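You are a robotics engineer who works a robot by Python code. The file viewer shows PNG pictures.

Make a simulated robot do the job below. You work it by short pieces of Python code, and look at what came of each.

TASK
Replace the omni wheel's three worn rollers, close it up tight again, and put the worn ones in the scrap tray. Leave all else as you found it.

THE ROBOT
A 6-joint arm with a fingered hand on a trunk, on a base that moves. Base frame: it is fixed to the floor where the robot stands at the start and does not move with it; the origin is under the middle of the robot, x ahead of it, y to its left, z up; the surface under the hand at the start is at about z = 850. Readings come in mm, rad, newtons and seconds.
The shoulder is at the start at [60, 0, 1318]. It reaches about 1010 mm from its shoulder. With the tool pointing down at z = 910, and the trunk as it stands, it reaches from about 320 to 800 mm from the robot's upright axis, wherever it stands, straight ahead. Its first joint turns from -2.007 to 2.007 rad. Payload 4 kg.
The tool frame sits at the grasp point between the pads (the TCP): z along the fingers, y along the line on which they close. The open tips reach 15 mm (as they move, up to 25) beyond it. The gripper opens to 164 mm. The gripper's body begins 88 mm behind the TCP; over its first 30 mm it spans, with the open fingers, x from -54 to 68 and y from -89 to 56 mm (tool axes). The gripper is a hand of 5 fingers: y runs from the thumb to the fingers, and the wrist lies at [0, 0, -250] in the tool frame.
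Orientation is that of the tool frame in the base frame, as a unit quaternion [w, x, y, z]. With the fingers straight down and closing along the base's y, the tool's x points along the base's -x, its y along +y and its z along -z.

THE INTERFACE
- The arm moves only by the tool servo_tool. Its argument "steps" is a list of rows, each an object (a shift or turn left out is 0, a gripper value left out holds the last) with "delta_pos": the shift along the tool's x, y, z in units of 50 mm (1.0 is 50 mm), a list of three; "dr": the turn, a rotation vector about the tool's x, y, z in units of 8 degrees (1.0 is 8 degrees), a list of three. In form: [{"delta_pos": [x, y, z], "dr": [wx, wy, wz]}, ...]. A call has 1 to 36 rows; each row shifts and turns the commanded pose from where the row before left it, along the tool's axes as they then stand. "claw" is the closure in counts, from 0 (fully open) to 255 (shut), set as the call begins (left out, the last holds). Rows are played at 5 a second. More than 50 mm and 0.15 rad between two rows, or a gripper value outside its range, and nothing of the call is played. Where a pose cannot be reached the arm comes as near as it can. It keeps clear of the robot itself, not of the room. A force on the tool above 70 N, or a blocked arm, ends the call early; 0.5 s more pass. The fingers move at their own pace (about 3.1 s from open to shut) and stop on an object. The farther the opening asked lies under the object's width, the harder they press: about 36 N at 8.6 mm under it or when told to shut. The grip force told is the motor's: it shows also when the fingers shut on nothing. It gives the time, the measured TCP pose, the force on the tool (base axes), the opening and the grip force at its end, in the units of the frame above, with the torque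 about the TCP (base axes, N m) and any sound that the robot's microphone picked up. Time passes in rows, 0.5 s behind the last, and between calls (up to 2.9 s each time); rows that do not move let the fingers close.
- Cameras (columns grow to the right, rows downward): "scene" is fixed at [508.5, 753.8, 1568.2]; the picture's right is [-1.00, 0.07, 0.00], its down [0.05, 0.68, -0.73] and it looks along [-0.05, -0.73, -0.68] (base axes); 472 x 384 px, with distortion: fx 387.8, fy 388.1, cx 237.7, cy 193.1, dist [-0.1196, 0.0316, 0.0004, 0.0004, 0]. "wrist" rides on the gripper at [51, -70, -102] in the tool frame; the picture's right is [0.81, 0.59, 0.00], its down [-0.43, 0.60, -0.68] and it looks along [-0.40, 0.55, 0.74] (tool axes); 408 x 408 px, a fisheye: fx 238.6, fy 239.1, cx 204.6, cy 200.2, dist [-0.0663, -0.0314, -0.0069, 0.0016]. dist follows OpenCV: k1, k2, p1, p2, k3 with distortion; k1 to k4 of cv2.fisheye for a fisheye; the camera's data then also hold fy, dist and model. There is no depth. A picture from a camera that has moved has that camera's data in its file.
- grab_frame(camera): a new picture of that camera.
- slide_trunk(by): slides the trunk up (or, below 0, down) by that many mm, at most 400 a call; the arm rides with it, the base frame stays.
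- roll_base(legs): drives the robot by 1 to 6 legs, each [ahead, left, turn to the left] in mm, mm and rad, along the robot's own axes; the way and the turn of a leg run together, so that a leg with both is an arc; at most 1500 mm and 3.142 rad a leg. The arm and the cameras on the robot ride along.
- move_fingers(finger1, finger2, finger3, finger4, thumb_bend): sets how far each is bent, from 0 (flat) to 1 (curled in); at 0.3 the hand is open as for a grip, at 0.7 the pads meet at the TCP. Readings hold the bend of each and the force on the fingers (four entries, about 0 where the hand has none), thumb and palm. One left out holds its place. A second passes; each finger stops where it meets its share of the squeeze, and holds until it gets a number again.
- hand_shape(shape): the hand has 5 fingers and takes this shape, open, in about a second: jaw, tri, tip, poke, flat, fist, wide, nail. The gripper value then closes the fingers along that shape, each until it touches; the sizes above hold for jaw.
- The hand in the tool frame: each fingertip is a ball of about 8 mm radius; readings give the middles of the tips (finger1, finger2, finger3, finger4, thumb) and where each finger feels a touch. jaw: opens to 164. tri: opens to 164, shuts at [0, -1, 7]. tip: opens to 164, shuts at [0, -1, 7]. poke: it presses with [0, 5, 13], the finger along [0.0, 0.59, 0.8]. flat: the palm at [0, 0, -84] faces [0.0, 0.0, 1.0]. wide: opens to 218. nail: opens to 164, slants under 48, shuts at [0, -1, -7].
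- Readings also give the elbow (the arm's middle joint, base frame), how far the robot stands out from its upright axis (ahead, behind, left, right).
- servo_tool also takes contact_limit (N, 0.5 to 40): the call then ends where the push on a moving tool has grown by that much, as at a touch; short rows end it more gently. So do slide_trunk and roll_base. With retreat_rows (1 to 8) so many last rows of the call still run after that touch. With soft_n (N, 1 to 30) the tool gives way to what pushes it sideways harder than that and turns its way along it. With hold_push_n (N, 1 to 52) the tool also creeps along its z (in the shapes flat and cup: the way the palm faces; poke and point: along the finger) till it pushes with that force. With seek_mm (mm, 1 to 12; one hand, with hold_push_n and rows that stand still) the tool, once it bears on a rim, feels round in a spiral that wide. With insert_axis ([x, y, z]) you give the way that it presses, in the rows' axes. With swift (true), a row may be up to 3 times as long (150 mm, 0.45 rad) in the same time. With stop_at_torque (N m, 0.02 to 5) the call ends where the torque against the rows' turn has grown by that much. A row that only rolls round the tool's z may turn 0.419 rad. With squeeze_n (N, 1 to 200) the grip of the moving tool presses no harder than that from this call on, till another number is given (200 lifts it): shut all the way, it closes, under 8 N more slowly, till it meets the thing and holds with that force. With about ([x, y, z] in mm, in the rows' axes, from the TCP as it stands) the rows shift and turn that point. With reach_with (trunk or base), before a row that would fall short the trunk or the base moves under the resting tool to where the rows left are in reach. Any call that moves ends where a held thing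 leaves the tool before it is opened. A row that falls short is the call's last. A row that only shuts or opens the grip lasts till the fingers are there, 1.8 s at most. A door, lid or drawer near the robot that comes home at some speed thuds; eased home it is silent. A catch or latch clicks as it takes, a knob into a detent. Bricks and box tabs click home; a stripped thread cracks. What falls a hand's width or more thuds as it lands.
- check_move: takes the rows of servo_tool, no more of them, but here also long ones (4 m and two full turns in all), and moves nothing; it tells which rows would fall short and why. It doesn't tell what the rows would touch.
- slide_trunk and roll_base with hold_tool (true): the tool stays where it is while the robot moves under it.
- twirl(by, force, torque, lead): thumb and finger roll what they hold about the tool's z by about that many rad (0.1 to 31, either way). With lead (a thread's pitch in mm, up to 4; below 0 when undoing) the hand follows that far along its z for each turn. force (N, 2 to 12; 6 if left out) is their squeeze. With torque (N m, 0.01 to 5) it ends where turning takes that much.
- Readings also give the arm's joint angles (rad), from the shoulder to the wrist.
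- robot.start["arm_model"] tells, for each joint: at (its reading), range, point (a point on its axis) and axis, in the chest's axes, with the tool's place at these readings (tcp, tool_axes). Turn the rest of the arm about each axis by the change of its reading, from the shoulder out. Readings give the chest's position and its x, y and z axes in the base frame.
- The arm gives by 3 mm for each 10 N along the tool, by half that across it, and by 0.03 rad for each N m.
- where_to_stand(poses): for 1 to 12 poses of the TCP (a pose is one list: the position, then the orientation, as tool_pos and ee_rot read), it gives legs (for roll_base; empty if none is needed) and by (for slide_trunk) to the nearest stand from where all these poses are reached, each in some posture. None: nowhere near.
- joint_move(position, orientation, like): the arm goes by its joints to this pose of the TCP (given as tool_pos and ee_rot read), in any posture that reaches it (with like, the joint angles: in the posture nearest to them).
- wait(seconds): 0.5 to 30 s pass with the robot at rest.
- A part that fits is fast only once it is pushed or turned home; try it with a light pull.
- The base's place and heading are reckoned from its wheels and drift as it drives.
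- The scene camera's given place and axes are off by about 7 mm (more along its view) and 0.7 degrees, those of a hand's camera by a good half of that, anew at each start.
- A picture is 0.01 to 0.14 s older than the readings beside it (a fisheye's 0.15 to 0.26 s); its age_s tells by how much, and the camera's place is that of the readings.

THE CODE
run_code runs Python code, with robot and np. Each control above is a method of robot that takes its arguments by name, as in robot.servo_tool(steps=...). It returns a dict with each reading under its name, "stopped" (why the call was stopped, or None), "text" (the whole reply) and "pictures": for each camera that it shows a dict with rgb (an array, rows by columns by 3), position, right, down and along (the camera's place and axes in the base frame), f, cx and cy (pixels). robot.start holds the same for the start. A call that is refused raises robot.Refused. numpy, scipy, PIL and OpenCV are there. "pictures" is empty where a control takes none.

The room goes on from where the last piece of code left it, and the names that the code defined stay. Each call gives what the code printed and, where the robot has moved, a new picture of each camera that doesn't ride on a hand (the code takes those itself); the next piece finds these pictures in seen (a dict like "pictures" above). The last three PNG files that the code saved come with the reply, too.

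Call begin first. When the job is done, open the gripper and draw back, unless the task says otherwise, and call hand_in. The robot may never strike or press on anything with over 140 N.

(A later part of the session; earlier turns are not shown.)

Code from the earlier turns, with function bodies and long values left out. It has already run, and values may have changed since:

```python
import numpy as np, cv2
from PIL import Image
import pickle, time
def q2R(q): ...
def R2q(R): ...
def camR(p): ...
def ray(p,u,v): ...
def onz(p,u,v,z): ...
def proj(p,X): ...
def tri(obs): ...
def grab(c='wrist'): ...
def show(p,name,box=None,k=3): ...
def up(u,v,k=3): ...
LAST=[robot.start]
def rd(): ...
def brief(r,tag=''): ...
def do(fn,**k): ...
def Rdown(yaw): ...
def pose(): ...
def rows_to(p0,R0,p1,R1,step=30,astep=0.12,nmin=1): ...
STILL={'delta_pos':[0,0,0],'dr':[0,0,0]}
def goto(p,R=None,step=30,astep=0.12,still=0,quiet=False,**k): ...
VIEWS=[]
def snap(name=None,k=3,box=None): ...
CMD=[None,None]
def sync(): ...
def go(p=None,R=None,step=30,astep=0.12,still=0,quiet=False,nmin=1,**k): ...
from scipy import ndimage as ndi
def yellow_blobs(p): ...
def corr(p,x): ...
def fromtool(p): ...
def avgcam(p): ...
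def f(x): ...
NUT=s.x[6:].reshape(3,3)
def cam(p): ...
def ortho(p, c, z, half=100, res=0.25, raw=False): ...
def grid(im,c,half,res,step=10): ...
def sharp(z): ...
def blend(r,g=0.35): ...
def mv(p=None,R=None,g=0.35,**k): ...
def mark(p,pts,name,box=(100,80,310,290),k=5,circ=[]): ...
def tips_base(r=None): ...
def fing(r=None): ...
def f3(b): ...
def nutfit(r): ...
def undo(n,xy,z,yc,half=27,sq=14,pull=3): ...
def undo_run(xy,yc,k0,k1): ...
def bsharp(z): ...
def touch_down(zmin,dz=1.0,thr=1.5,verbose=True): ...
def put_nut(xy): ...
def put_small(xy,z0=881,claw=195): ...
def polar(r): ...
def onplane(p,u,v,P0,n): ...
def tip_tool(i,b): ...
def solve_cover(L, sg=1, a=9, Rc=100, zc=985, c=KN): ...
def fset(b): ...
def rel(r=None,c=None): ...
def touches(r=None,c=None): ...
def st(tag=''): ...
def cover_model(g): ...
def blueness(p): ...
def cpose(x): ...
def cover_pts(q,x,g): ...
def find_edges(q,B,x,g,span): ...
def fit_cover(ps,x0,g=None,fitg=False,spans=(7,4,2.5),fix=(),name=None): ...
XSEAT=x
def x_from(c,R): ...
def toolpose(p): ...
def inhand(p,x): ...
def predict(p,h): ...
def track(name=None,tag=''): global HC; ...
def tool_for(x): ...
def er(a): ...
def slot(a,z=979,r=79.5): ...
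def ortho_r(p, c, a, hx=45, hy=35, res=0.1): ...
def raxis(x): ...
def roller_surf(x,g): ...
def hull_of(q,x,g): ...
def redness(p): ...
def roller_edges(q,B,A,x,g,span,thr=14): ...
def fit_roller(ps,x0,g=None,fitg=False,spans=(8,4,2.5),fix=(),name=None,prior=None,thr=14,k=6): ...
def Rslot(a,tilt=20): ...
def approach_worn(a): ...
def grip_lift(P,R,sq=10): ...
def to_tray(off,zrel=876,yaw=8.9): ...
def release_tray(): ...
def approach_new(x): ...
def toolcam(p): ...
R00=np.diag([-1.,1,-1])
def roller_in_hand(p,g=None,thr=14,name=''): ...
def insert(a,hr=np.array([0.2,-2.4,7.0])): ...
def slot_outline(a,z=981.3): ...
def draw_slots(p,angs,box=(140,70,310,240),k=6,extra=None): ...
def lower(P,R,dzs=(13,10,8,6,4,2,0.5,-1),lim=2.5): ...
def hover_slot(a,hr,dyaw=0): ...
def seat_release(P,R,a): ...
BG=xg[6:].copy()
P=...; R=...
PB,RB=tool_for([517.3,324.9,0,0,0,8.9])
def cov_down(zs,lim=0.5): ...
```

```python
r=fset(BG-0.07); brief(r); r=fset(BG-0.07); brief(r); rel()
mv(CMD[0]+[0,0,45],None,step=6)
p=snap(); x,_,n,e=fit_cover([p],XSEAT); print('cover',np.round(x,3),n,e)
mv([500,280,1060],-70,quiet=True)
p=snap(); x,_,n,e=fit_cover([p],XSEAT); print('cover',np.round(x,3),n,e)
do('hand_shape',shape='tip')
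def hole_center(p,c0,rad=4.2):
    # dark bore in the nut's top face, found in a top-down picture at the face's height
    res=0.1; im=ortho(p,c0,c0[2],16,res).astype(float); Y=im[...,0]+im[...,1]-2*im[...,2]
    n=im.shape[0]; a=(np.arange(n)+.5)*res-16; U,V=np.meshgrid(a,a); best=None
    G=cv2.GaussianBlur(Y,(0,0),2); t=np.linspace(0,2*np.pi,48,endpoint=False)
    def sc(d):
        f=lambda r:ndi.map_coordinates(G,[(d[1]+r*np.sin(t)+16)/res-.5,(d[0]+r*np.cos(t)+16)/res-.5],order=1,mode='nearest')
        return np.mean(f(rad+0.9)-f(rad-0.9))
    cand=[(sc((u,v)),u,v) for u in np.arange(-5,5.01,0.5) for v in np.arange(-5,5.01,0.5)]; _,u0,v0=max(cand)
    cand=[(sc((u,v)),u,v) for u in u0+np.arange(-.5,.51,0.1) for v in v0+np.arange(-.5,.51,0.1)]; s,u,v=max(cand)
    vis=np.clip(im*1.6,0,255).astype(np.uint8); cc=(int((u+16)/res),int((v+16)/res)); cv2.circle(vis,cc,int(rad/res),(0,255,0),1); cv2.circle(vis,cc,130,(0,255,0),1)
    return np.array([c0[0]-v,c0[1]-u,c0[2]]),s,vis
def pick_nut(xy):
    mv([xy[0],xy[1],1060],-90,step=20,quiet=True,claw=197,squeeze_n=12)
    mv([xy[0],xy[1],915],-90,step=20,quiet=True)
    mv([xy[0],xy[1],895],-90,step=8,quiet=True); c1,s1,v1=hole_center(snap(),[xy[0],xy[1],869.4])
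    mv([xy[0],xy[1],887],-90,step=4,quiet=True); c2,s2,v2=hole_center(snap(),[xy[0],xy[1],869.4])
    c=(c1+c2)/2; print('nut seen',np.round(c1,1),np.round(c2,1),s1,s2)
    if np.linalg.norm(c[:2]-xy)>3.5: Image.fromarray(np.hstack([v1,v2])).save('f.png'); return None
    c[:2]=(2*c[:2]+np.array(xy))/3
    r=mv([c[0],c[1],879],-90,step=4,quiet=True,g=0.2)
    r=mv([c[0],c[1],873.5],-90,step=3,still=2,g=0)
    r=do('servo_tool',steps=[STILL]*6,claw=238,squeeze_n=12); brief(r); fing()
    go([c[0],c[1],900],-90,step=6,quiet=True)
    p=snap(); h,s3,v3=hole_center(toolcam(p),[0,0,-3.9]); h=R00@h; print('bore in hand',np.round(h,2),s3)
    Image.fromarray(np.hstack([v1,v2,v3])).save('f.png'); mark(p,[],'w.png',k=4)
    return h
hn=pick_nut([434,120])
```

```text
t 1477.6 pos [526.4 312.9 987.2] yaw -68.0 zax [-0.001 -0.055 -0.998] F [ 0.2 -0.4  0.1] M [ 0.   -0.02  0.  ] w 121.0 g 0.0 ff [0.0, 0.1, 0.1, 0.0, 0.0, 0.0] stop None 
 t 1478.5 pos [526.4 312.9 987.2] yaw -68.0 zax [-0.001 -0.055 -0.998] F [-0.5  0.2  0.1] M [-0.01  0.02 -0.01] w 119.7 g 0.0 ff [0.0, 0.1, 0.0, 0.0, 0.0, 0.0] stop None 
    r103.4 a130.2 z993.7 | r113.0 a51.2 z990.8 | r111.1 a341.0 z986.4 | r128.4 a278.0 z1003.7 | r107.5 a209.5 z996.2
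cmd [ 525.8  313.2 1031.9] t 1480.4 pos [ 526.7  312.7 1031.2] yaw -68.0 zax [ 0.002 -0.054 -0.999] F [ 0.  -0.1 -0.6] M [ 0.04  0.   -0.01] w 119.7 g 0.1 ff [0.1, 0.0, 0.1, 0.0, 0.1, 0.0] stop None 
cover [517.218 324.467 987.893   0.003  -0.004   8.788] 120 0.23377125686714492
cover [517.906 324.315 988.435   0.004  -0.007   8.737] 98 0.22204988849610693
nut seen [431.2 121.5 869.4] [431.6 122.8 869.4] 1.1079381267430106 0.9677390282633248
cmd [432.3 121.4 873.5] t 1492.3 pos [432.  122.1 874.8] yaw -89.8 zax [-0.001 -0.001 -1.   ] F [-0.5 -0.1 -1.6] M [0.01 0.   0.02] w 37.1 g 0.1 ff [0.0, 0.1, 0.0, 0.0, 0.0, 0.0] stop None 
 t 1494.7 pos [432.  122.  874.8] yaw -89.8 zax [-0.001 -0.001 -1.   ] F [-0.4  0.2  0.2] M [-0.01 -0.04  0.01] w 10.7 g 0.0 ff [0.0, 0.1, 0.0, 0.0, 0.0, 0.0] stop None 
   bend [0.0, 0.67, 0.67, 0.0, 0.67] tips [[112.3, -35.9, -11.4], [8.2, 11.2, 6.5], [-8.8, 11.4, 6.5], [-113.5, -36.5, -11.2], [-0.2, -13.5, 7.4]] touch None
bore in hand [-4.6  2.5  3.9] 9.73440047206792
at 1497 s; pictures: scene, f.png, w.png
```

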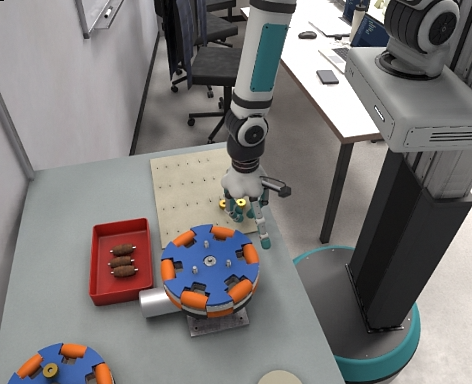

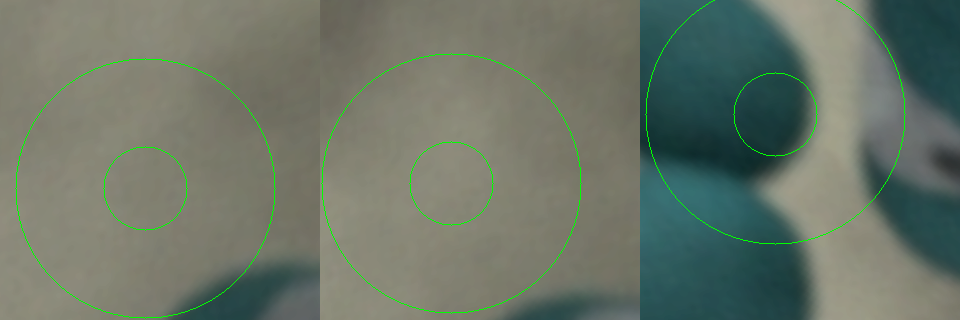

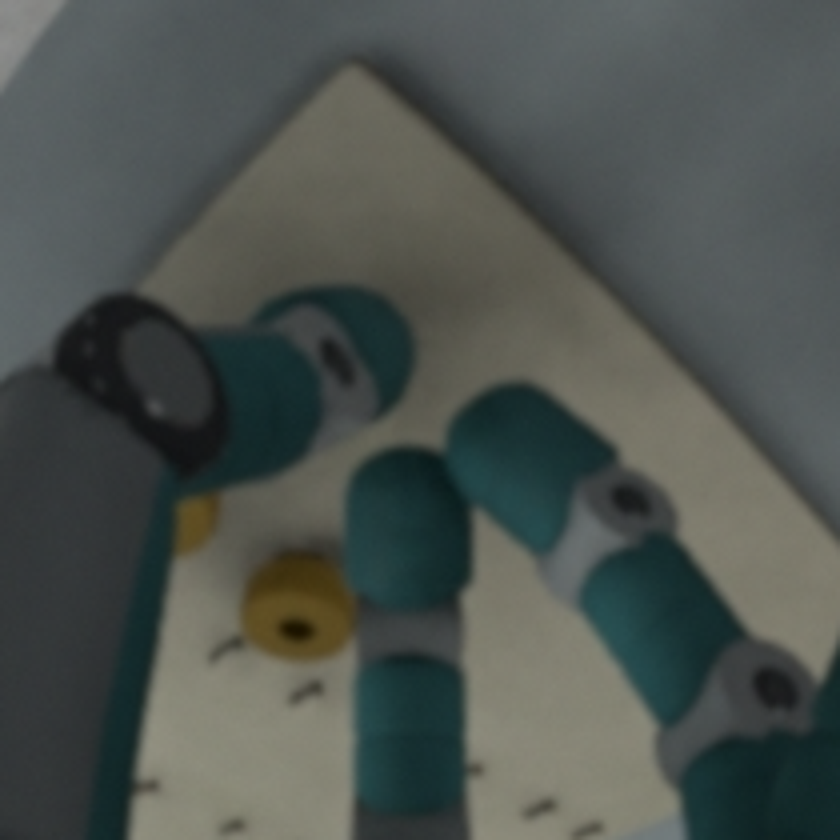

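```python
mv([434,120,960],-90,claw=197)
p=snap()
ims=[]
for i in range(-8,0):
    q=VIEWS[i]; print(i,q['tp'],[np.round(onz(cam(q),u,v,869.4),1).tolist() for u,v,a in yellow_blobs(q)]); ims.append(q['rgb'])
Image.fromarray(np.vstack([np.hstack(ims[:4]),np.hstack(ims[4:])])).save('m.png')
```

```text
cmd [434. 120. 960.] t 1497.6 pos [434.7 119.7 960.1] yaw -89.8 zax [-0.001 -0.001 -1.   ] F [ 1.   0.1 -0.2] M [ 0.   -0.01  0.01] w 37.5 g 0.0 ff [0.0, 0.0, 0.0, 0.1, 0.1, 0.0] stop None 
-8 [ 526.7  313.1 1000.7] []
-7 [526.1 312.6 987.9] [[433.6, 121.8, 869.4]]
-6 [ 526.8  312.7 1030.7] []
-5 [ 502.   279.  1059.3] [[435.2, 121.8, 869.4]]
-4 [433.1 119.9 894.6] [[431.8, 60.5, 869.4], [474.0, 59.3, 869.4]]
-3 [433.9 118.9 887. ] [[432.2, 59.7, 869.4], [474.0, 58.7, 869.4]]
-2 [433.4 123.7 899.3] [[474.0, 61.1, 869.4]]
-1 [434.7 119.8 959.8] [[475.9, 58.8, 869.4]]
at 1498 s; pictures: scene, m.png
```

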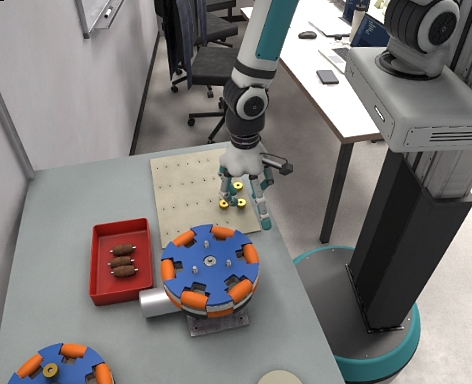

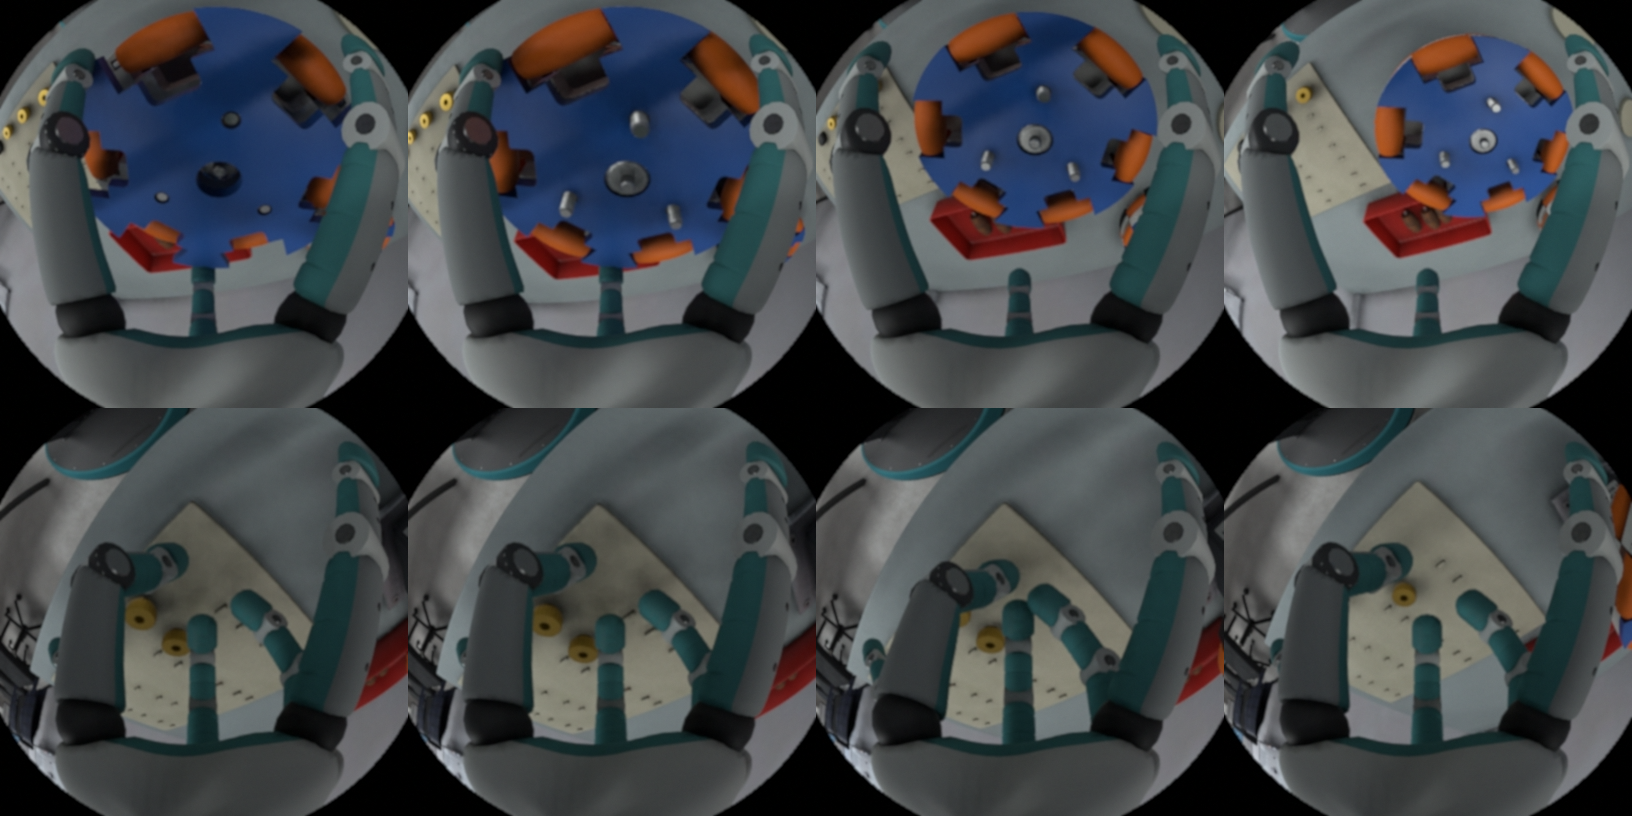

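```python
def pick_nut(xy,yaw=-90):
    xy=np.array(xy,float)
    if CMD[0][2]>1000: mv([xy[0],xy[1],1060],yaw,step=20,quiet=True,claw=197,squeeze_n=12)
    else: mv([xy[0],xy[1],CMD[0][2]],yaw,step=20,quiet=True,claw=197,squeeze_n=12)
    mv([xy[0],xy[1],915],yaw,step=15,quiet=True)
    mv([xy[0],xy[1],895],yaw,step=8,quiet=True); c1,s1,v1=hole_center(snap(),[xy[0],xy[1],869.4])
    print('nut seen',np.round(c1,1),s1)
    if s1<10 or np.linalg.norm(c1[:2]-xy)>4: Image.fromarray(v1).save('f.png'); show(VIEWS[-1],'w.png',k=2); return None
    mv([c1[0],c1[1],887],yaw,step=4,quiet=True); c2,s2,v2=hole_center(snap(),[xy[0],xy[1],869.4])
    c=(c1+c2)/2; print('nut seen',np.round(c2,1),s2)
    if s2<10 or np.linalg.norm(c1-c2)>2.5: Image.fromarray(np.hstack([v1,v2])).save('f.png'); show(VIEWS[-1],'w.png',k=2); return None
    r=mv([c[0],c[1],879],yaw,step=4,quiet=True,g=0.2)
    r=mv([c[0],c[1],873.5],yaw,step=3,still=2,g=0)
    r=do('servo_tool',steps=[STILL]*6,claw=238,squeeze_n=12); brief(r); fing()
    go([c[0],c[1],900],yaw,step=6,quiet=True)
    p=snap(); h,s3,v3=hole_center(toolcam(p),[0,0,-3.9]); h=R00@h; print('bore in hand',np.round(h,2),s3)
    Image.fromarray(np.hstack([v1,v2,v3])).save('f.png'); mark(p,[],'w.png',k=4)
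    return h
hn=pick_nut([474.7,59.2],-12)
# the same measure for the nuts just after they came off their studs
for i,p in enumerate(VIEWS):
    if abs(p['tp'][2]-1044)<2.5 and min(np.linalg.norm(NUT[:,:2]-p['tp'][:2],axis=1))<3:
        h,s3,_=hole_center(toolcam(p),[0,0,-3.9]); print(i,np.round(R00@h,2),s3)
```

```text
nut seen [478.1  58.9 869.4] 38.94583988370658
nut seen [478.9  57.6 869.4] 43.92752341616981
cmd [478.5  58.2 873.5] t 1506.6 pos [477.7  58.3 872.6] yaw -11.8 zax [-0.002 -0.002 -1.   ] F [-0.1  0.3  0.4] M [0. 0. 0.] w 37.7 g 0.1 ff [0.0, 0.0, 0.1, 0.0, 0.0, 0.0] stop None 
 t 1508.6 pos [477.7  58.3 872.5] yaw -11.8 zax [-0.002 -0.002 -1.   ] F [ 0.1 -0.2 -0.4] M [0.02 0.03 0.  ] w 23.2 g 12.2 ff [0.1, 6.1, 6.0, 0.0, 10.1, 0.0] stop None 
   bend [0.26, 0.65, 0.65, 0.26, 0.64] tips [[90.4, -29.5, 3.9], [11.4, 15.2, 5.4], [-10.5, 15.4, 6.3], [-90.4, -28.8, 3.9], [-0.2, -16.7, 5.9]] touch [None, [8.9, 10.0, 6.1], [-7.1, 10.0, 5.9], None, [0.9, -11.9, 5.6]]
bore in hand [-1.1  3.   3.9] 31.93250243662946
26 [-1.2  3.8  3.9] 17.9798385796167
30 [0.5 1.5 3.9] 30.441912421178262
33 [0.1 2.8 3.9] 29.867910464243266
at 1511 s; pictures: scene, f.png, w.png
```

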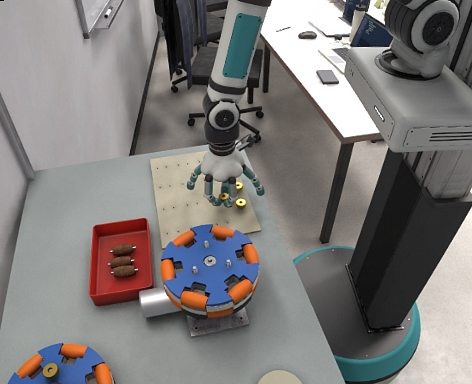

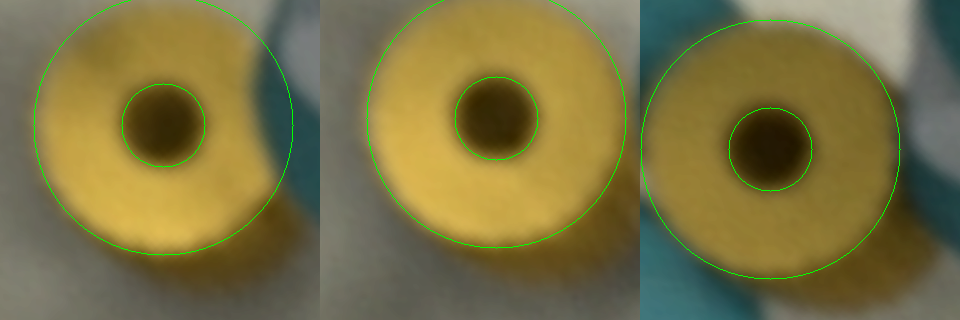

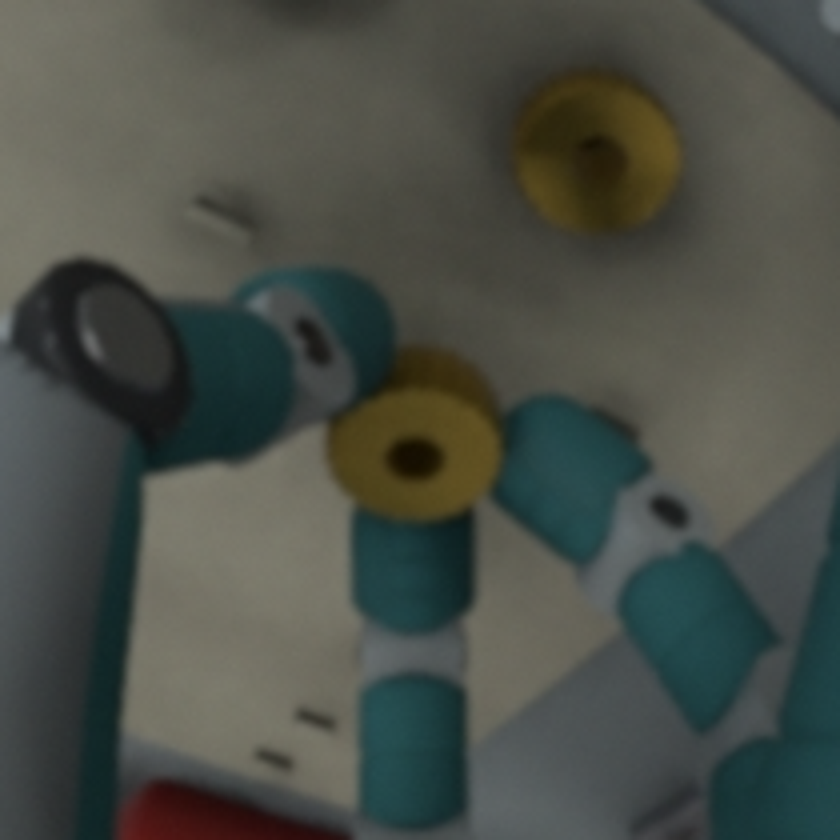

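```python
STUD={'A':(np.array([522.8,289.1]),-99),'B':(np.array([483.7,337.4]),-3),'C':(np.array([545.0,347.1]),-123)}
def touch_center(n=8):
    T=np.mean([[do('wait',seconds=0.5)['touch'][i] for i in (1,2,4)] for _ in range(n)],0)
    A=2*(T[1:,:2]-T[0,:2]); b=(T[1:,:2]**2).sum(1)-(T[0,:2]**2).sum(); c=np.linalg.solve(A,b)
    print('touch centre',np.round(c,2),'r %.1f'%np.linalg.norm(T[0,:2]-c),'z',np.round(T[:,2],1)); return c
def down_on(xy,yaw,c,zs,lim=1.5):
    R=Rdown(yaw); o=R@np.r_[c,0]
    for z in zs:
        r=go([xy[0]-o[0],xy[1]-o[1],z],R,still=2,quiet=True); F=np.array(r['mean force']); print('  ',z,r['tool_pos'],F,r['moment'],r['finger forces'],r['stopped'] or '',r.get('sound',''))
        if r['stopped'] or F[2]>lim: break
    return z,F
def over_stud(k,c,half=36):
    xy,yc=STUD[k]; R=Rdown(yc+half); o=R@np.r_[c,0]
    mv([CMD[0][0],CMD[0][1],1060],None,step=15,quiet=True)
    mv([xy[0]-o[0],xy[1]-o[1],1060],R,step=15,quiet=True)
    for z in (1044,1036,1030,1025): mv([xy[0]-o[0],xy[1]-o[1],z],R,step=5,quiet=True,g=0.25)
    return snap()
cn=touch_center()
p0=over_stud('B',cn)
z,F=down_on(STUD['B'][0],33,cn,[1022,1020,1018.5,1017,1015.5,1014,1012.5,1011,1009.5,1008,1006.5])
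p1=snap()
Image.fromarray(np.hstack([mark(p0,[np.r_[STUD['B'][0],1001.5]],None,k=4),mark(p1,[],None,k=4)])).save('m.png')
```

```text
touch centre [0.9  0.48] r 12.6 z [6.  5.8 6. ]
   1022 [484.6, 337.8, 1022.3] [ 0.04  0.21 -0.39] [0.03, -0.02, 0.01] [0.0, 6.5, 5.6, 0.1, 10.3, 0.1]  
   1020 [485.1, 338.0, 1019.3] [ 0.24  0.12 -0.83] [0.01, -0.03, -0.03] [0.0, 6.5, 5.6, 0.0, 10.3, 0.0]  
   1018.5 [484.7, 337.3, 1018.0] [-0.22  0.37  0.1 ] [-0.02, 0.0, -0.02] [0.0, 6.4, 6.0, 0.1, 11.2, 0.1]  
   1017 [484.3, 338.3, 1016.2] [ 0.31 -0.26 -0.66] [-0.03, -0.02, 0.01] [0.0, 6.5, 6.1, 0.0, 11.2, 0.0]  
   1015.5 [484.6, 337.8, 1015.8] [ 0.11 -0.25 -0.69] [-0.01, 0.03, -0.01] [0.0, 6.4, 6.0, 0.1, 11.1, 0.1]  
   1014 [485.0, 337.9, 1013.6] [ 0.07 -0.11 -0.46] [-0.01, -0.01, 0.01] [0.0, 6.4, 6.0, 0.0, 11.2, 0.1]  
   1012.5 [484.2, 338.2, 1012.0] [-0.02 -0.19 -0.15] [0.0, -0.02, -0.01] [0.0, 6.6, 6.0, 0.0, 10.9, 0.1]  
   1011 [484.6, 336.8, 1010.2] [ 0.13 -0.1  -0.58] [-0.02, 0.01, 0.01] [0.1, 6.5, 6.1, 0.0, 11.0, 0.0]  
   1009.5 [485.0, 338.5, 1009.5] [-0.15 -1.33 -1.3 ] [-0.01, -0.01, 0.03] [0.0, 6.3, 5.7, 0.0, 11.0, 0.0]  
   1008 [485.1, 338.6, 1009.0] [-0.23 -1.4   1.04] [-0.01, -0.01, 0.02] [0.0, 6.5, 6.2, 0.1, 11.7, 0.0]  
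   1006.5 [483.8, 338.4, 1007.5] [-1.87 -0.78  3.24] [0.01, -0.02, 0.01] [0.0, 7.2, 6.4, 0.1, 11.5, 0.0]
at 1542 s; pictures: scene, m.png
```

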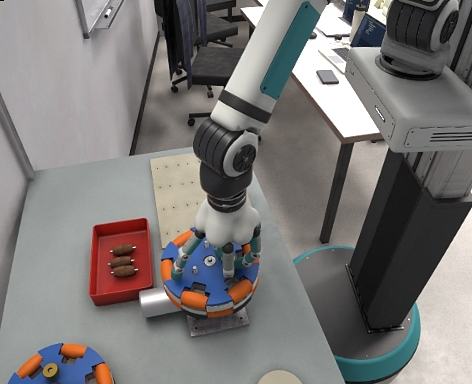

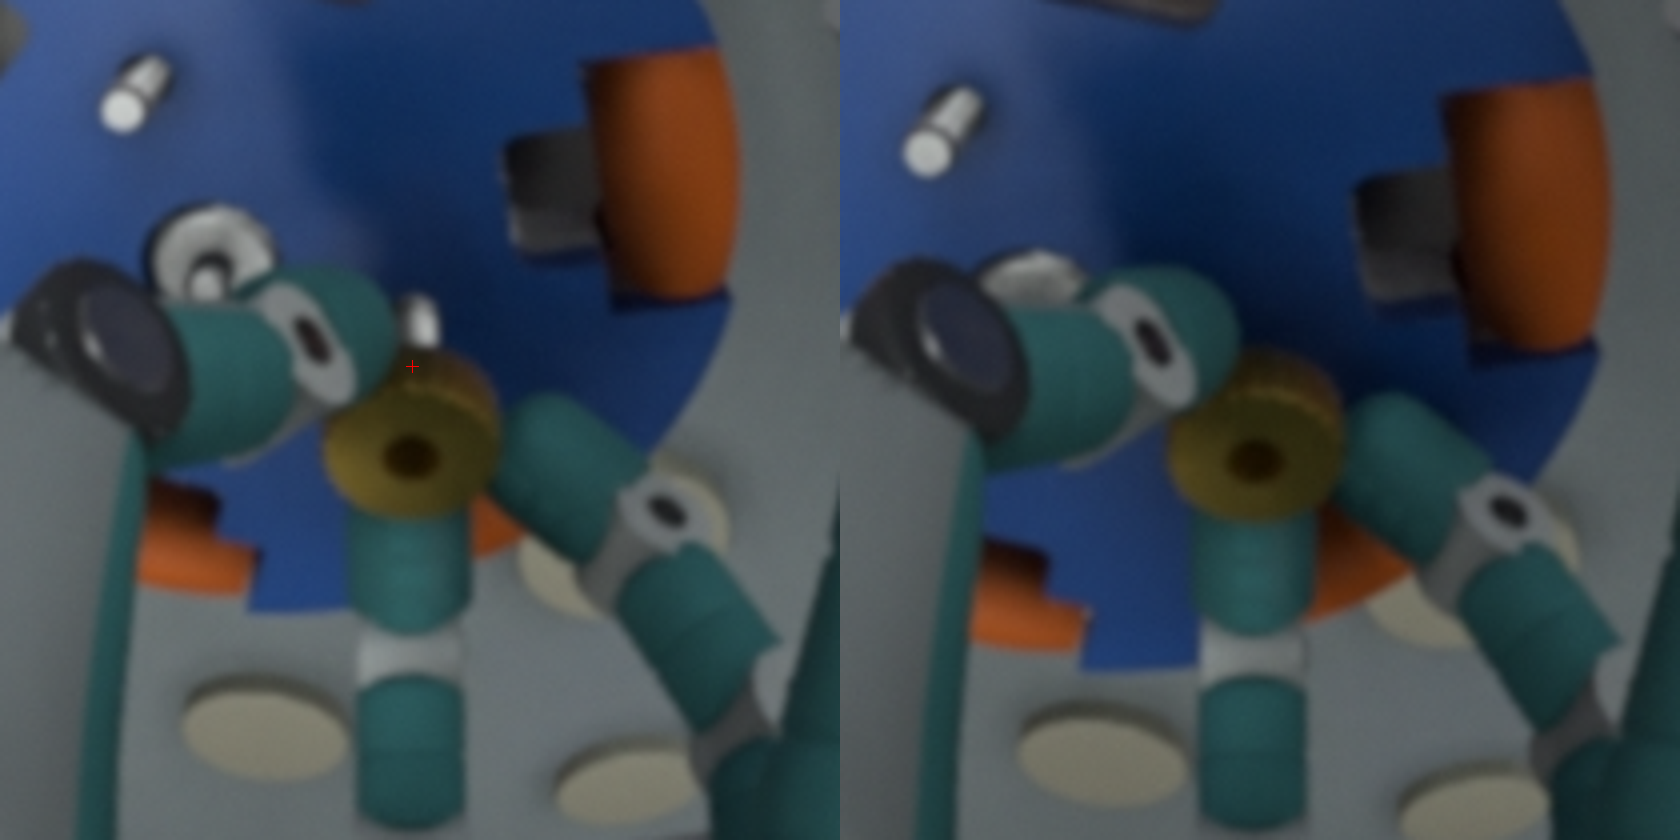

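```python
xy,yc=STUD['B']
for y in (15,-3,-21,-39):
    R=Rdown(y); o=R@np.r_[cn,0]
    r=go([xy[0]-o[0],xy[1]-o[1],1007],R,astep=0.1,quiet=True); print(y,r['tool_pos'],r['contact_force'],r['moment'],r['stopped'] or '',r.get('sound',''))
for z in (1009,1011,1012.5):
    r=go([CMD[0][0],CMD[0][1],z],None,still=2,quiet=True); print(z,r['tool_pos'],r['mean force'])
    if r['mean force'][2]<-3: break
r=go([CMD[0][0],CMD[0][1],1008.5],None,still=2)
```

```text
15 [483.9, 338.2, 1007.4] [-0.2, 0.0, 2.7] [0.01, 0.01, 0.01]  
-3 [483.7, 337.9, 1007.5] [-2.1, 2.3, 3.3] [0.04, -0.01, 0.07]  
-21 [484.5, 336.6, 1007.3] [-0.5, 2.0, 2.2] [0.02, -0.01, 0.03]  
-39 [484.3, 336.6, 1007.2] [-0.4, 1.9, 3.7] [0.06, 0.0, 0.06]  
1009 [484.1, 336.5, 1007.8] [0.0, 3.14, -0.93]
1011 [483.9, 337.0, 1009.6] [0.59, 3.77, -5.26]
cmd [ 484.1  336.5 1008.5] t 1549.9 pos [ 484.4  337.4 1009.1] yaw -38.8 zax [-0.001 -0.002 -1.   ] F [-1.   1.2 -0.6] M [0.   0.02 0.04] w 23.2 g 11.4 ff [0.1, 5.9, 5.5, 0.0, 9.4, 0.0] stop None
at 1550 s; pictures: scene
```

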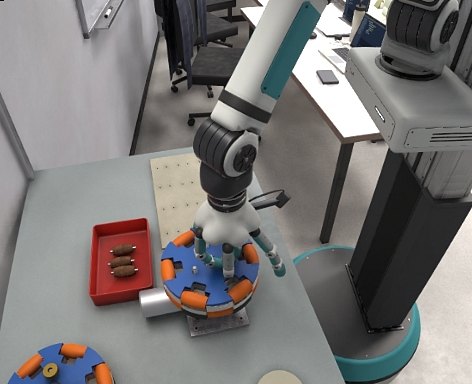

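```python
def yaw_of(r):
    R=q2R(r['ee_rot']); return np.degrees(np.arctan2(-R[0,1],R[1,1]))
def run_down(key,k0,k1,half=36,sq=14,tq=0.12):
    xy,yc=STUD[key]
    for k in range(k0,k1):
        z=max(1006.3,1009-0.3*k)
        r=do('servo_tool',steps=[STILL]*2,claw=203)
        if r['stopped']: brief(r,'open'); sync(); return 'stop',k
        r=go([xy[0],xy[1],z],yc+half,astep=0.148,quiet=True)
        if r['stopped']: brief(r,'back'); return 'stop',k
        blend(r,0.25); Fb=r['contact_force']
        r=do('servo_tool',steps=[STILL]*3,claw=238,squeeze_n=sq); g=r['grip_force']
        if r['stopped'] or g<5: brief(r,'close'); sync(); return 'stop',k
        r=go([xy[0],xy[1],z],yc-half,astep=0.148 if k<16 else 0.07,quiet=True,stop_at_torque=tq)
        print(k,'Fb',Fb,'g',g,'F',r['contact_force'],'Mz',r['moment'][2],'yaw %.1f'%((yaw_of(r)-yc+180)%360-180),r['tool_pos'],r['stopped'] or '',r.get('sound',''))
        if r['stopped']: return 'torque',k
        if r['moment'][2]>0.13: return 'torque',k
    return 'on',k
t0=time.time(); print(run_down('B',1,26),time.time()-t0)
p=snap(); mark(p,list(NUT),'w.png',circ=[(n,13,[0,0,1]) for n in NUT[1:2]],k=4); brief(rd())
```

```text
1 Fb [-0.2, -0.4, 0.3] g 9.8 F [-2.3, -0.4, 0.0] Mz 0.07 yaw -36.2 [483.6, 337.2, 1007.7]  
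2 Fb [-0.3, -0.1, -0.4] g 9.6 F [-0.7, -0.4, 0.3] Mz 0.03 yaw -36.0 [484.4, 337.5, 1007.5]  
3 Fb [-0.6, -0.2, 0.4] g 14.3 F [0.9, -0.3, -1.6] Mz 0.04 yaw -35.9 [484.6, 337.1, 1006.6]  
4 Fb [-0.4, -0.6, -0.4] g 13.8 F [-1.9, 2.5, 0.2] Mz 0.01 yaw -36.2 [483.3, 337.1, 1007.6]  
5 Fb [-0.2, -0.7, 0.7] g 13.9 F [1.8, -0.7, 2.2] Mz 0.04 yaw -36.0 [484.7, 337.3, 1007.3]  
6 Fb [-0.2, 0.6, -0.3] g 10.7 F [-3.2, 0.4, 0.0] Mz -0.01 yaw -36.0 [483.4, 337.5, 1006.1]  
7 Fb [-1.0, 0.4, 0.1] g 12.3 F [-0.8, 0.1, 0.0] Mz 0.01 yaw -36.0 [483.6, 338.3, 1005.4]  
8 Fb [0.2, 0.7, 1.0] g 14.2 F [0.9, -1.5, -0.9] Mz 0.05 yaw -36.2 [483.3, 337.2, 1005.7]  
9 Fb [-0.4, -0.3, -0.4] g 14.2 F [0.5, 0.6, -0.7] Mz 0.03 yaw -36.3 [484.6, 337.9, 1006.3]  
10 Fb [-0.9, 0.0, -0.2] g 11.7 F [-0.7, -1.4, 0.3] Mz 0.0 yaw -36.3 [483.4, 336.6, 1006.7]  
11 Fb [-0.4, 0.4, 0.4] g 13.8 F [-0.1, 0.5, 0.6] Mz 0.02 yaw -36.0 [485.2, 337.6, 1006.8]  
12 Fb [0.9, -0.4, -0.6] g 14.0 F [0.6, 3.2, -0.6] Mz 0.03 yaw -36.2 [483.5, 337.2, 1005.1]  
13 Fb [0.2, 0.3, -0.2] g 14.2 F [-4.1, 2.5, -0.3] Mz 0.07 yaw -36.0 [483.8, 337.1, 1007.2]  
14 Fb [-0.5, 0.0, 0.2] g 14.4 F [-2.0, 0.3, -2.2] Mz 0.0 yaw -35.9 [484.5, 336.9, 1006.8]  
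15 Fb [0.5, 0.4, 0.1] g 14.2 F [-0.7, 1.3, -0.5] Mz 0.04 yaw -36.3 [482.4, 337.3, 1006.6]  
16 Fb [0.3, 0.6, -0.3] g 10.2 F [-1.3, 2.5, -0.6] Mz 0.02 yaw -36.0 [483.6, 337.9, 1006.7]  
17 Fb [-1.2, 0.3, -0.6] g 9.8 F [-1.2, 3.6, 0.5] Mz 0.02 yaw -35.9 [483.2, 338.0, 1007.3]  
18 Fb [0.4, 0.0, 0.0] g 14.0 F [-1.1, 1.8, 0.5] Mz 0.01 yaw -36.3 [482.3, 336.9, 1007.2]  
19 Fb [0.1, 0.3, 0.6] g 13.7 F [-3.7, 3.0, -1.7] Mz 0.02 yaw -35.9 [483.2, 338.4, 1006.9]  
20 Fb [0.2, 0.0, -0.2] g 9.8 F [-4.0, 2.8, 1.1] Mz 0.04 yaw -36.4 [483.7, 337.3, 1006.8]  
21 Fb [-0.3, 0.0, -0.7] g 14.1 F [-3.1, 0.7, 0.6] Mz 0.15 yaw -30.2 [482.2, 338.4, 1006.4] stopped in row 18: the torque grew by the amount asked; the commanded pose is now the measured one 
('torque', 21) 334.66672110557556
 t 1732.5 pos [ 482.1  338.4 1006.4] yaw -33.2 zax [-0.003 -0.003 -1.   ] F [-2.9  0.2 -0.1] M [0.   0.03 0.19] w 21.6 g 13.8 ff [0.2, 7.7, 8.8, 0.0, 11.3, 0.0] stop None
at 1732 s; pictures: scene, w.png
```

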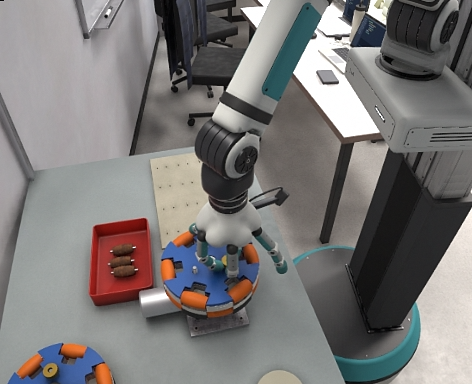

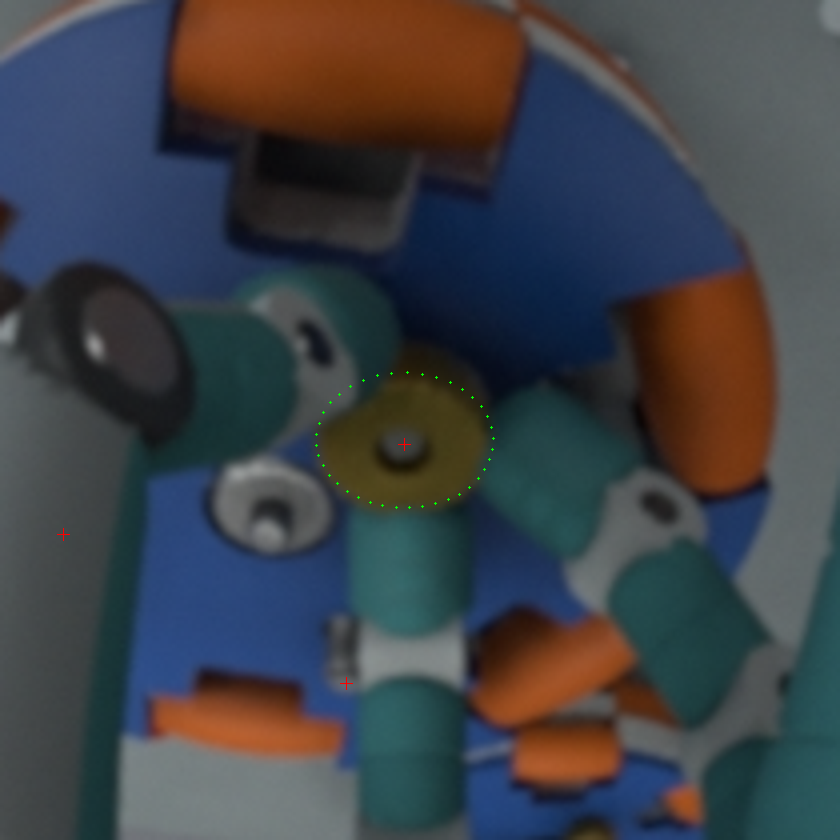

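```python
def mz(n=3): return np.mean([do('wait',seconds=0.5)['moment'][2] for _ in range(n)])
def snug(key,lim=0.22,sq=20,steps=(2,4,6,8,10,12,14,17,20,24,28)):
    xy,yc=STUD[key]
    do('servo_tool',steps=[STILL]*2,claw=203)
    mv([xy[0],xy[1],1006],yc+15,astep=0.148,quiet=True,g=0.2)
    r=do('servo_tool',steps=[STILL]*6,claw=238,squeeze_n=sq); print('grip',r['grip_force'],'Mz %.3f'%mz(2))
    for d in steps:
        r=go([xy[0],xy[1],1006],yc+15-d,quiet=True); m=mz(2); print('  ',d,'%.1f'%((yc+15-yaw_of(r)+180)%360-180),'Mz %.3f'%m,r.get('sound',''),r['stopped'] or '')
        if m>lim or r['stopped']: break
    r=do('servo_tool',steps=[STILL]*3,claw=203); brief(r)
snug('B')
```

```text
grip 20.2 Mz -0.005
   2 1.9 Mz 0.040  
   4 3.7 Mz 0.095  
   6 5.8 Mz 0.140  
   8 7.5 Mz 0.165  
   10 9.8 Mz 0.175  
   12 11.8 Mz 0.180  
   14 13.7 Mz 0.170  
   17 16.7 Mz 0.125  
   20 19.7 Mz 0.085  
   24 23.6 Mz 0.160  
   28 27.6 Mz 0.000  
 t 1760.1 pos [ 486.3  339.8 1005.9] yaw -16.2 zax [ 0.  0. -1.] F [-0.5 -0.5 -0.8] M [-0.02  0.   -0.03] w 34.0 g 0.1 ff [0.0, 0.1, 0.1, 0.0, 0.0, 0.0] stop None
at 1760 s; pictures: scene
```

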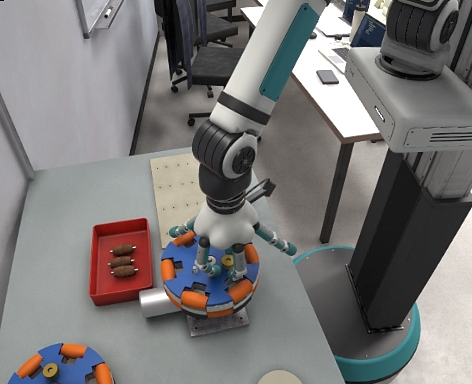

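```python
print(rd()['text'])
p0=snap(); brief(rd())
mv([483.7,337.4,1030],None,step=6)
p=snap(); x,_,n,e=fit_cover([p],XSEAT,name='f.png'); print('cover',np.round(x,3),n,e)
Image.fromarray(np.hstack([mark(q,list(NUT),None,circ=[(n,13,[0,0,1]) for n in NUT[1:2]],k=4) for q in (p0,p)])).save('m.png')
```

```text
time: 1760.1
tool_pos: [486.3, 339.8, 1005.9]
ee_rot: [0.0, 0.141, 0.99, 0.0]
contact_force: [-0.5, -0.5, -0.8]
mean force: [1.54, 0.16, 0.45]
moment: [-0.02, 0.0, -0.03]
gripper_width: 34.0
grip_force: 0.1
shape: tip
bend: [0.0, 0.62, 0.62, 0.08, 0.62]
finger forces: [0.0, 0.1, 0.1, 0.0, 0.0, 0.0]
fingertips: [[111.1, -36.1, -9.4], [15.0, 20.5, 7.2], [-15.3, 20.2, 5.5], [-109.0, -34.5, -7.5], [0.1, -24.9, 5.6]]
joint angles: [-0.67, 0.731, 0.0, 1.756, 0.0, 0.653, -0.616]
elbow: [266.3, 163.3, 1554.4]
joints allow a turn about the tool's z of: [3.491, -2.269]
trunk travel left (down, up): [-846.0, 144.0]
robot x, y, heading: [1.9, -1.4, -0.002]
stands out: [595.0, 308.0, 406.0, 308.0]
chest position: [1.8, 3.2, 1317.6]
chest axes: [[1.0, 0.0, -0.0014], [0.0, 1.0, -0.0022], [0.0014, 0.0022, 1.0]]
 t 1760.6 pos [ 486.3  339.8 1006. ] yaw -16.2 zax [ 0.  0. -1.] F [-0.5 -1.1 -0.5] M [ 0.01  0.   -0.01] w 34.3 g 0.1 ff [0.0, 0.0, 0.0, 0.1, 0.0, 0.0] stop None 
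cmd [ 483.7  337.4 1030. ] t 1762.5 pos [ 484.8  337.4 1030.6] yaw -16.2 zax [ 0.  0. -1.] F [ 0.1  0.6 -1. ] M [ 0.   -0.01 -0.02] w 34.4 g 0.0 ff [0.0, 0.0, 0.0, 0.1, 0.0, 0.1] stop None 
cover [516.796 324.949 987.836  -0.003  -0.005   8.589] 64 0.16635666779151786
at 1763 s; pictures: scene, f.png, m.png
```

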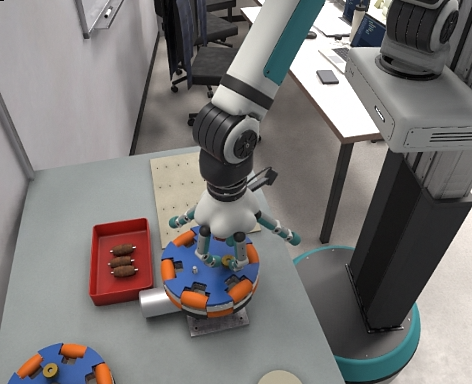

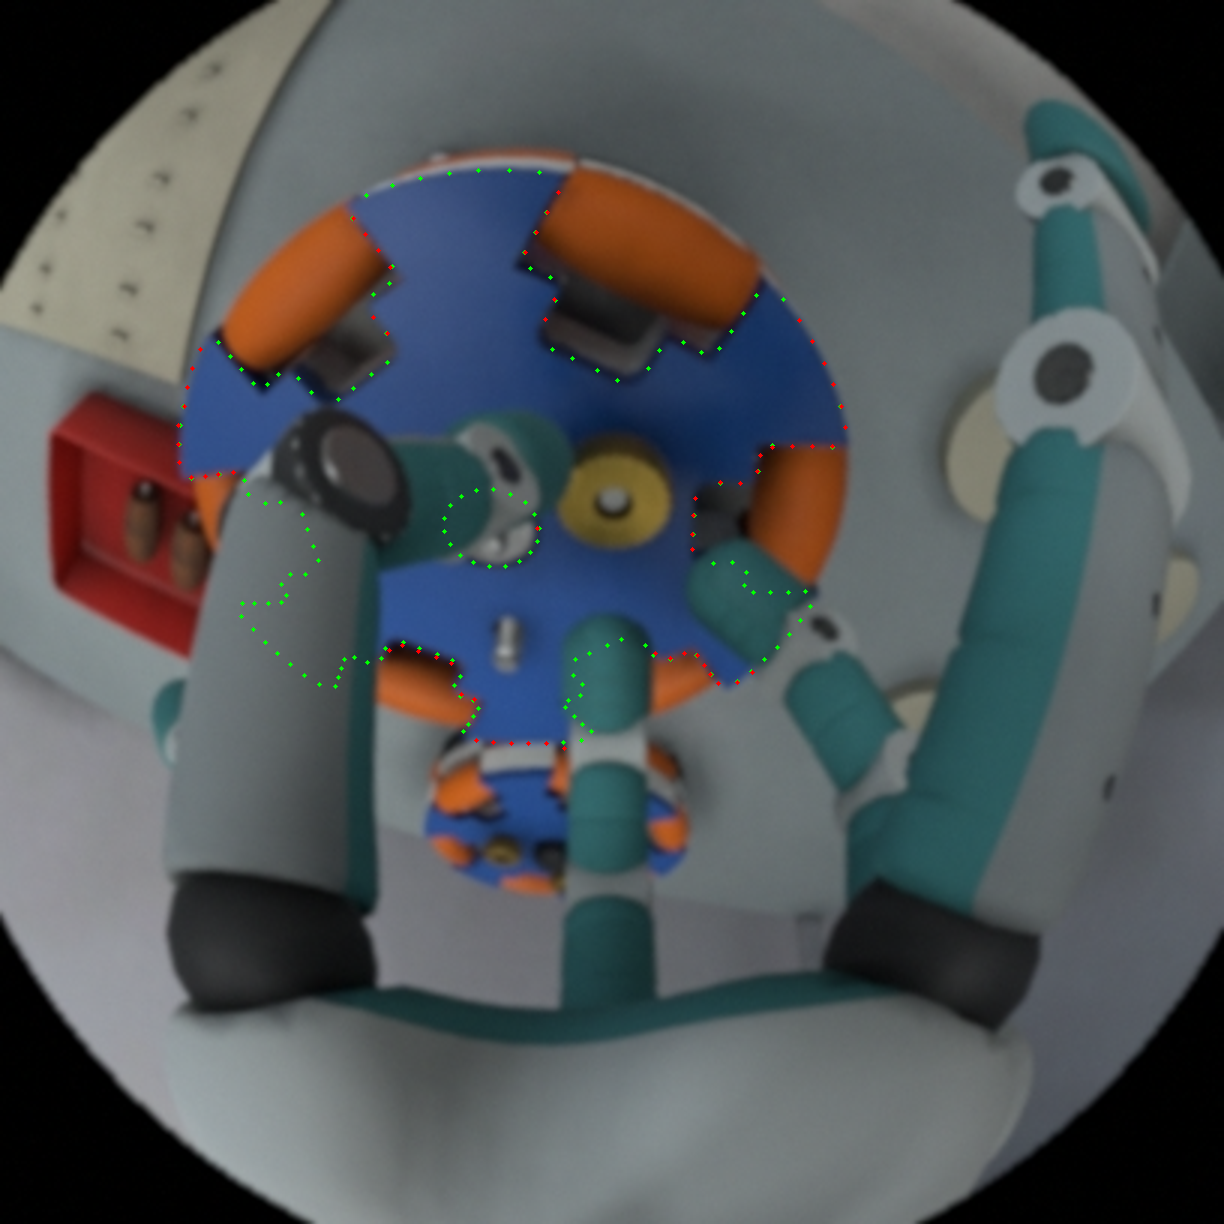

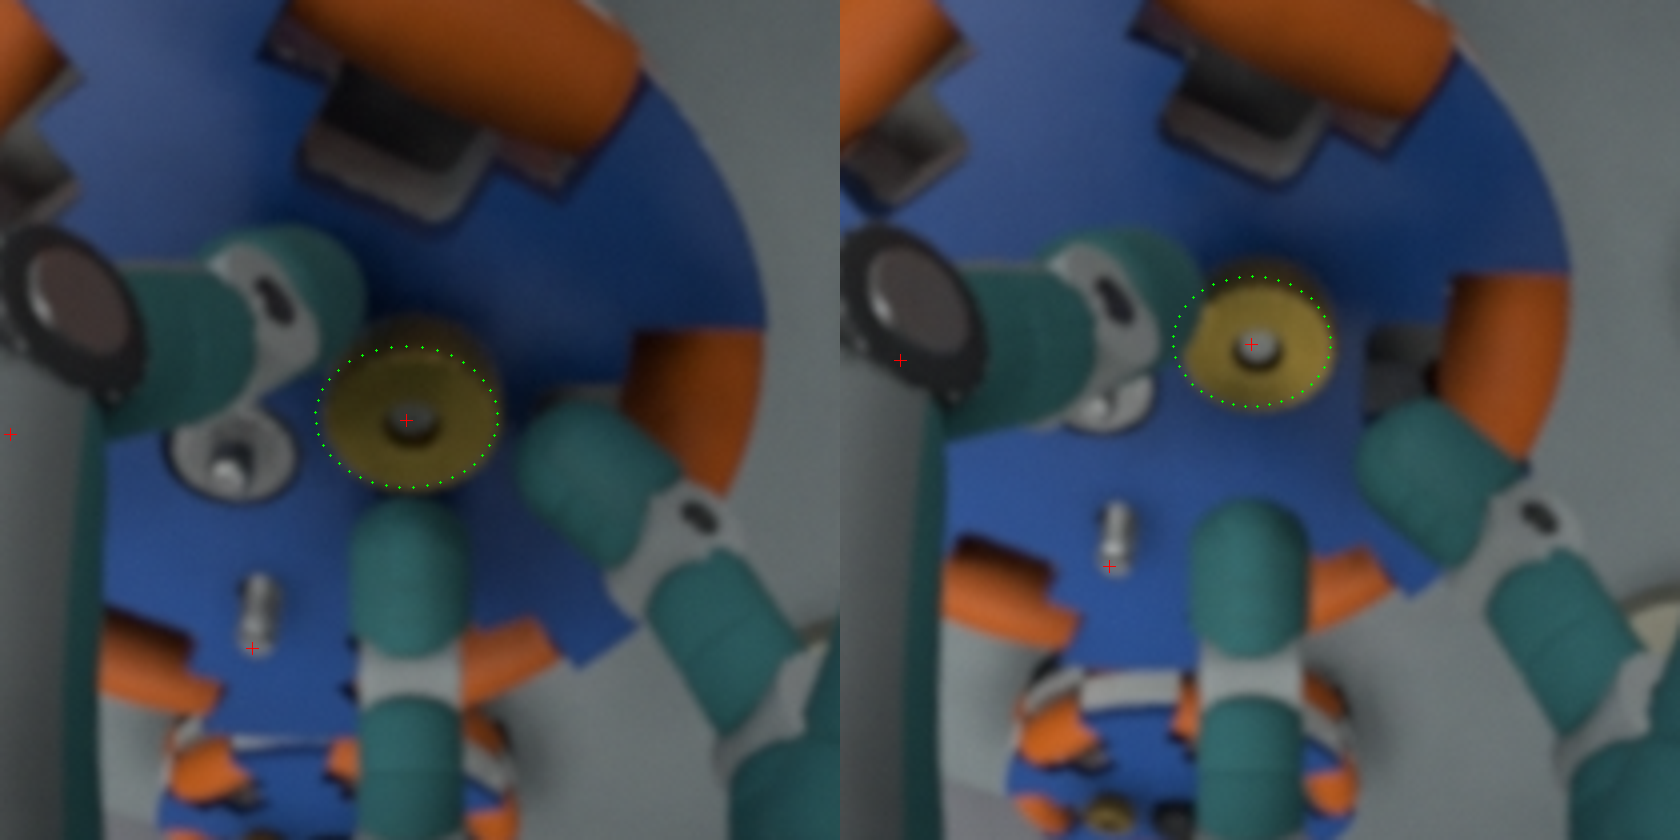

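```python
def snug(key,lim=0.16,sq=20,steps=(2,4,6,8,10),z=1005.2):
    xy,yc=STUD[key]
    mv([xy[0],xy[1],z],yc+10,astep=0.148,step=5,quiet=True,g=0.2,claw=203)
    r=do('servo_tool',steps=[STILL]*6,claw=238,squeeze_n=sq); print('grip',r['grip_force'],r['tool_pos'],'Mz %.3f'%mz(2),r['finger forces'])
    for d in steps:
        r=go([xy[0],xy[1],z],yc+10-d,quiet=True); snd=[l for l in r['text'].split('\n') if 'sound' in l or 'hear' in l]; m=mz(3); r=rd(); T=np.array(r['fingertips'])[[1,2,4]]
        print('  ',d,'%.1f'%((yc+10-yaw_of(r)+180)%360-180),'Mz %.3f'%m,'F',r['mean force'],r['finger forces'],'ang',np.round(np.degrees(np.arctan2(T[:,1],T[:,0]))),snd,r['stopped'] or '')
        if m>lim or r['stopped']: break
    return m
snug('B')
r=do('wait',seconds=3); print('after 3 s Mz %.3f'%mz(4))
r=do('servo_tool',steps=[STILL]*3,claw=203); brief(r)
```

```text
grip 20.3 [483.3, 336.4, 1004.6] Mz -0.010 [0.0, 11.8, 9.9, 0.0, 17.3, 0.0]
   2 1.7 Mz -0.020 F [-3.2, -0.66, -0.1] [0.1, 12.5, 10.4, 0.0, 17.1, 0.0] ang [ 53. 125. -89.] [] 
   4 3.7 Mz 0.010 F [-2.35, -0.59, 0.19] [0.0, 11.2, 11.1, 0.1, 15.7, 0.0] ang [ 53. 125. -89.] [] 
   6 5.7 Mz 0.070 F [-3.18, -0.29, -0.4] [0.0, 11.9, 10.7, 0.1, 15.3, 0.0] ang [ 53. 124. -89.] [] 
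   8 7.6 Mz 0.087 F [-3.78, 0.22, -0.01] [0.0, 12.4, 10.7, 0.0, 15.0, 0.1] ang [ 53. 124. -89.] [] 
   10 9.5 Mz 0.147 F [-4.02, -0.03, -0.03] [0.0, 12.3, 10.9, 0.1, 14.6, 0.0] ang [ 53. 124. -89.] [] 
after 3 s Mz 0.140
 t 1786.7 pos [ 481.6  337.5 1003.5] yaw -2.9 zax [ 0.004  0.004 -1.   ] F [-0.5  0.7 -0.4] M [-0.01  0.01  0.  ] w 34.2 g 0.1 ff [0.1, 0.2, 0.0, 0.0, 0.1, 0.0] stop None
at 1787 s; pictures: scene
```

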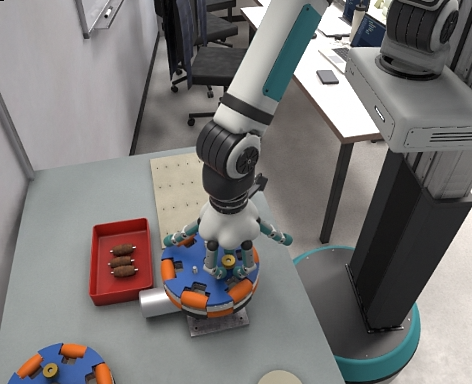

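```python
KNOWN=set(robot.start.keys())|{'touch','mean force',"joints allow a turn about the tool's z of"}
HEADS=('time','tool_pos','ee_rot','contact_force','mean force','moment','gripper_width','grip_force','shape','bend','finger forces','fingertips','touch','joint angles','elbow','joints allow','trunk travel','robot x','stands out','chest','stopped')
def do(fn,**k):
    r=getattr(robot,fn)(**k); LAST[0]=r
    ex=[l for l in r['text'].split('\n') if l.strip() and not l.startswith(HEADS)]
    if ex or set(r)-KNOWN: print('   >>>',ex,{q:r[q] for q in set(r)-KNOWN})
    return r
mv([483.7,337.4,1060],None,step=8,quiet=True)
mv([450,80,1060],-90,quiet=True)
p=snap(); print([np.round(onz(cam(p),u,v,869.4),1).tolist() for u,v,a in yellow_blobs(p)])
hn=pick_nut([433.5,56])
```

```text
[[434.4, 57.0, 869.4], [436.1, -7.8, 869.4]]
nut seen [435.1  56.5 869.4] 11.629550976539525
nut seen [434.1  54.5 869.4] 6.644039270452879
at 1801 s; pictures: scene, f.png, w.png
```

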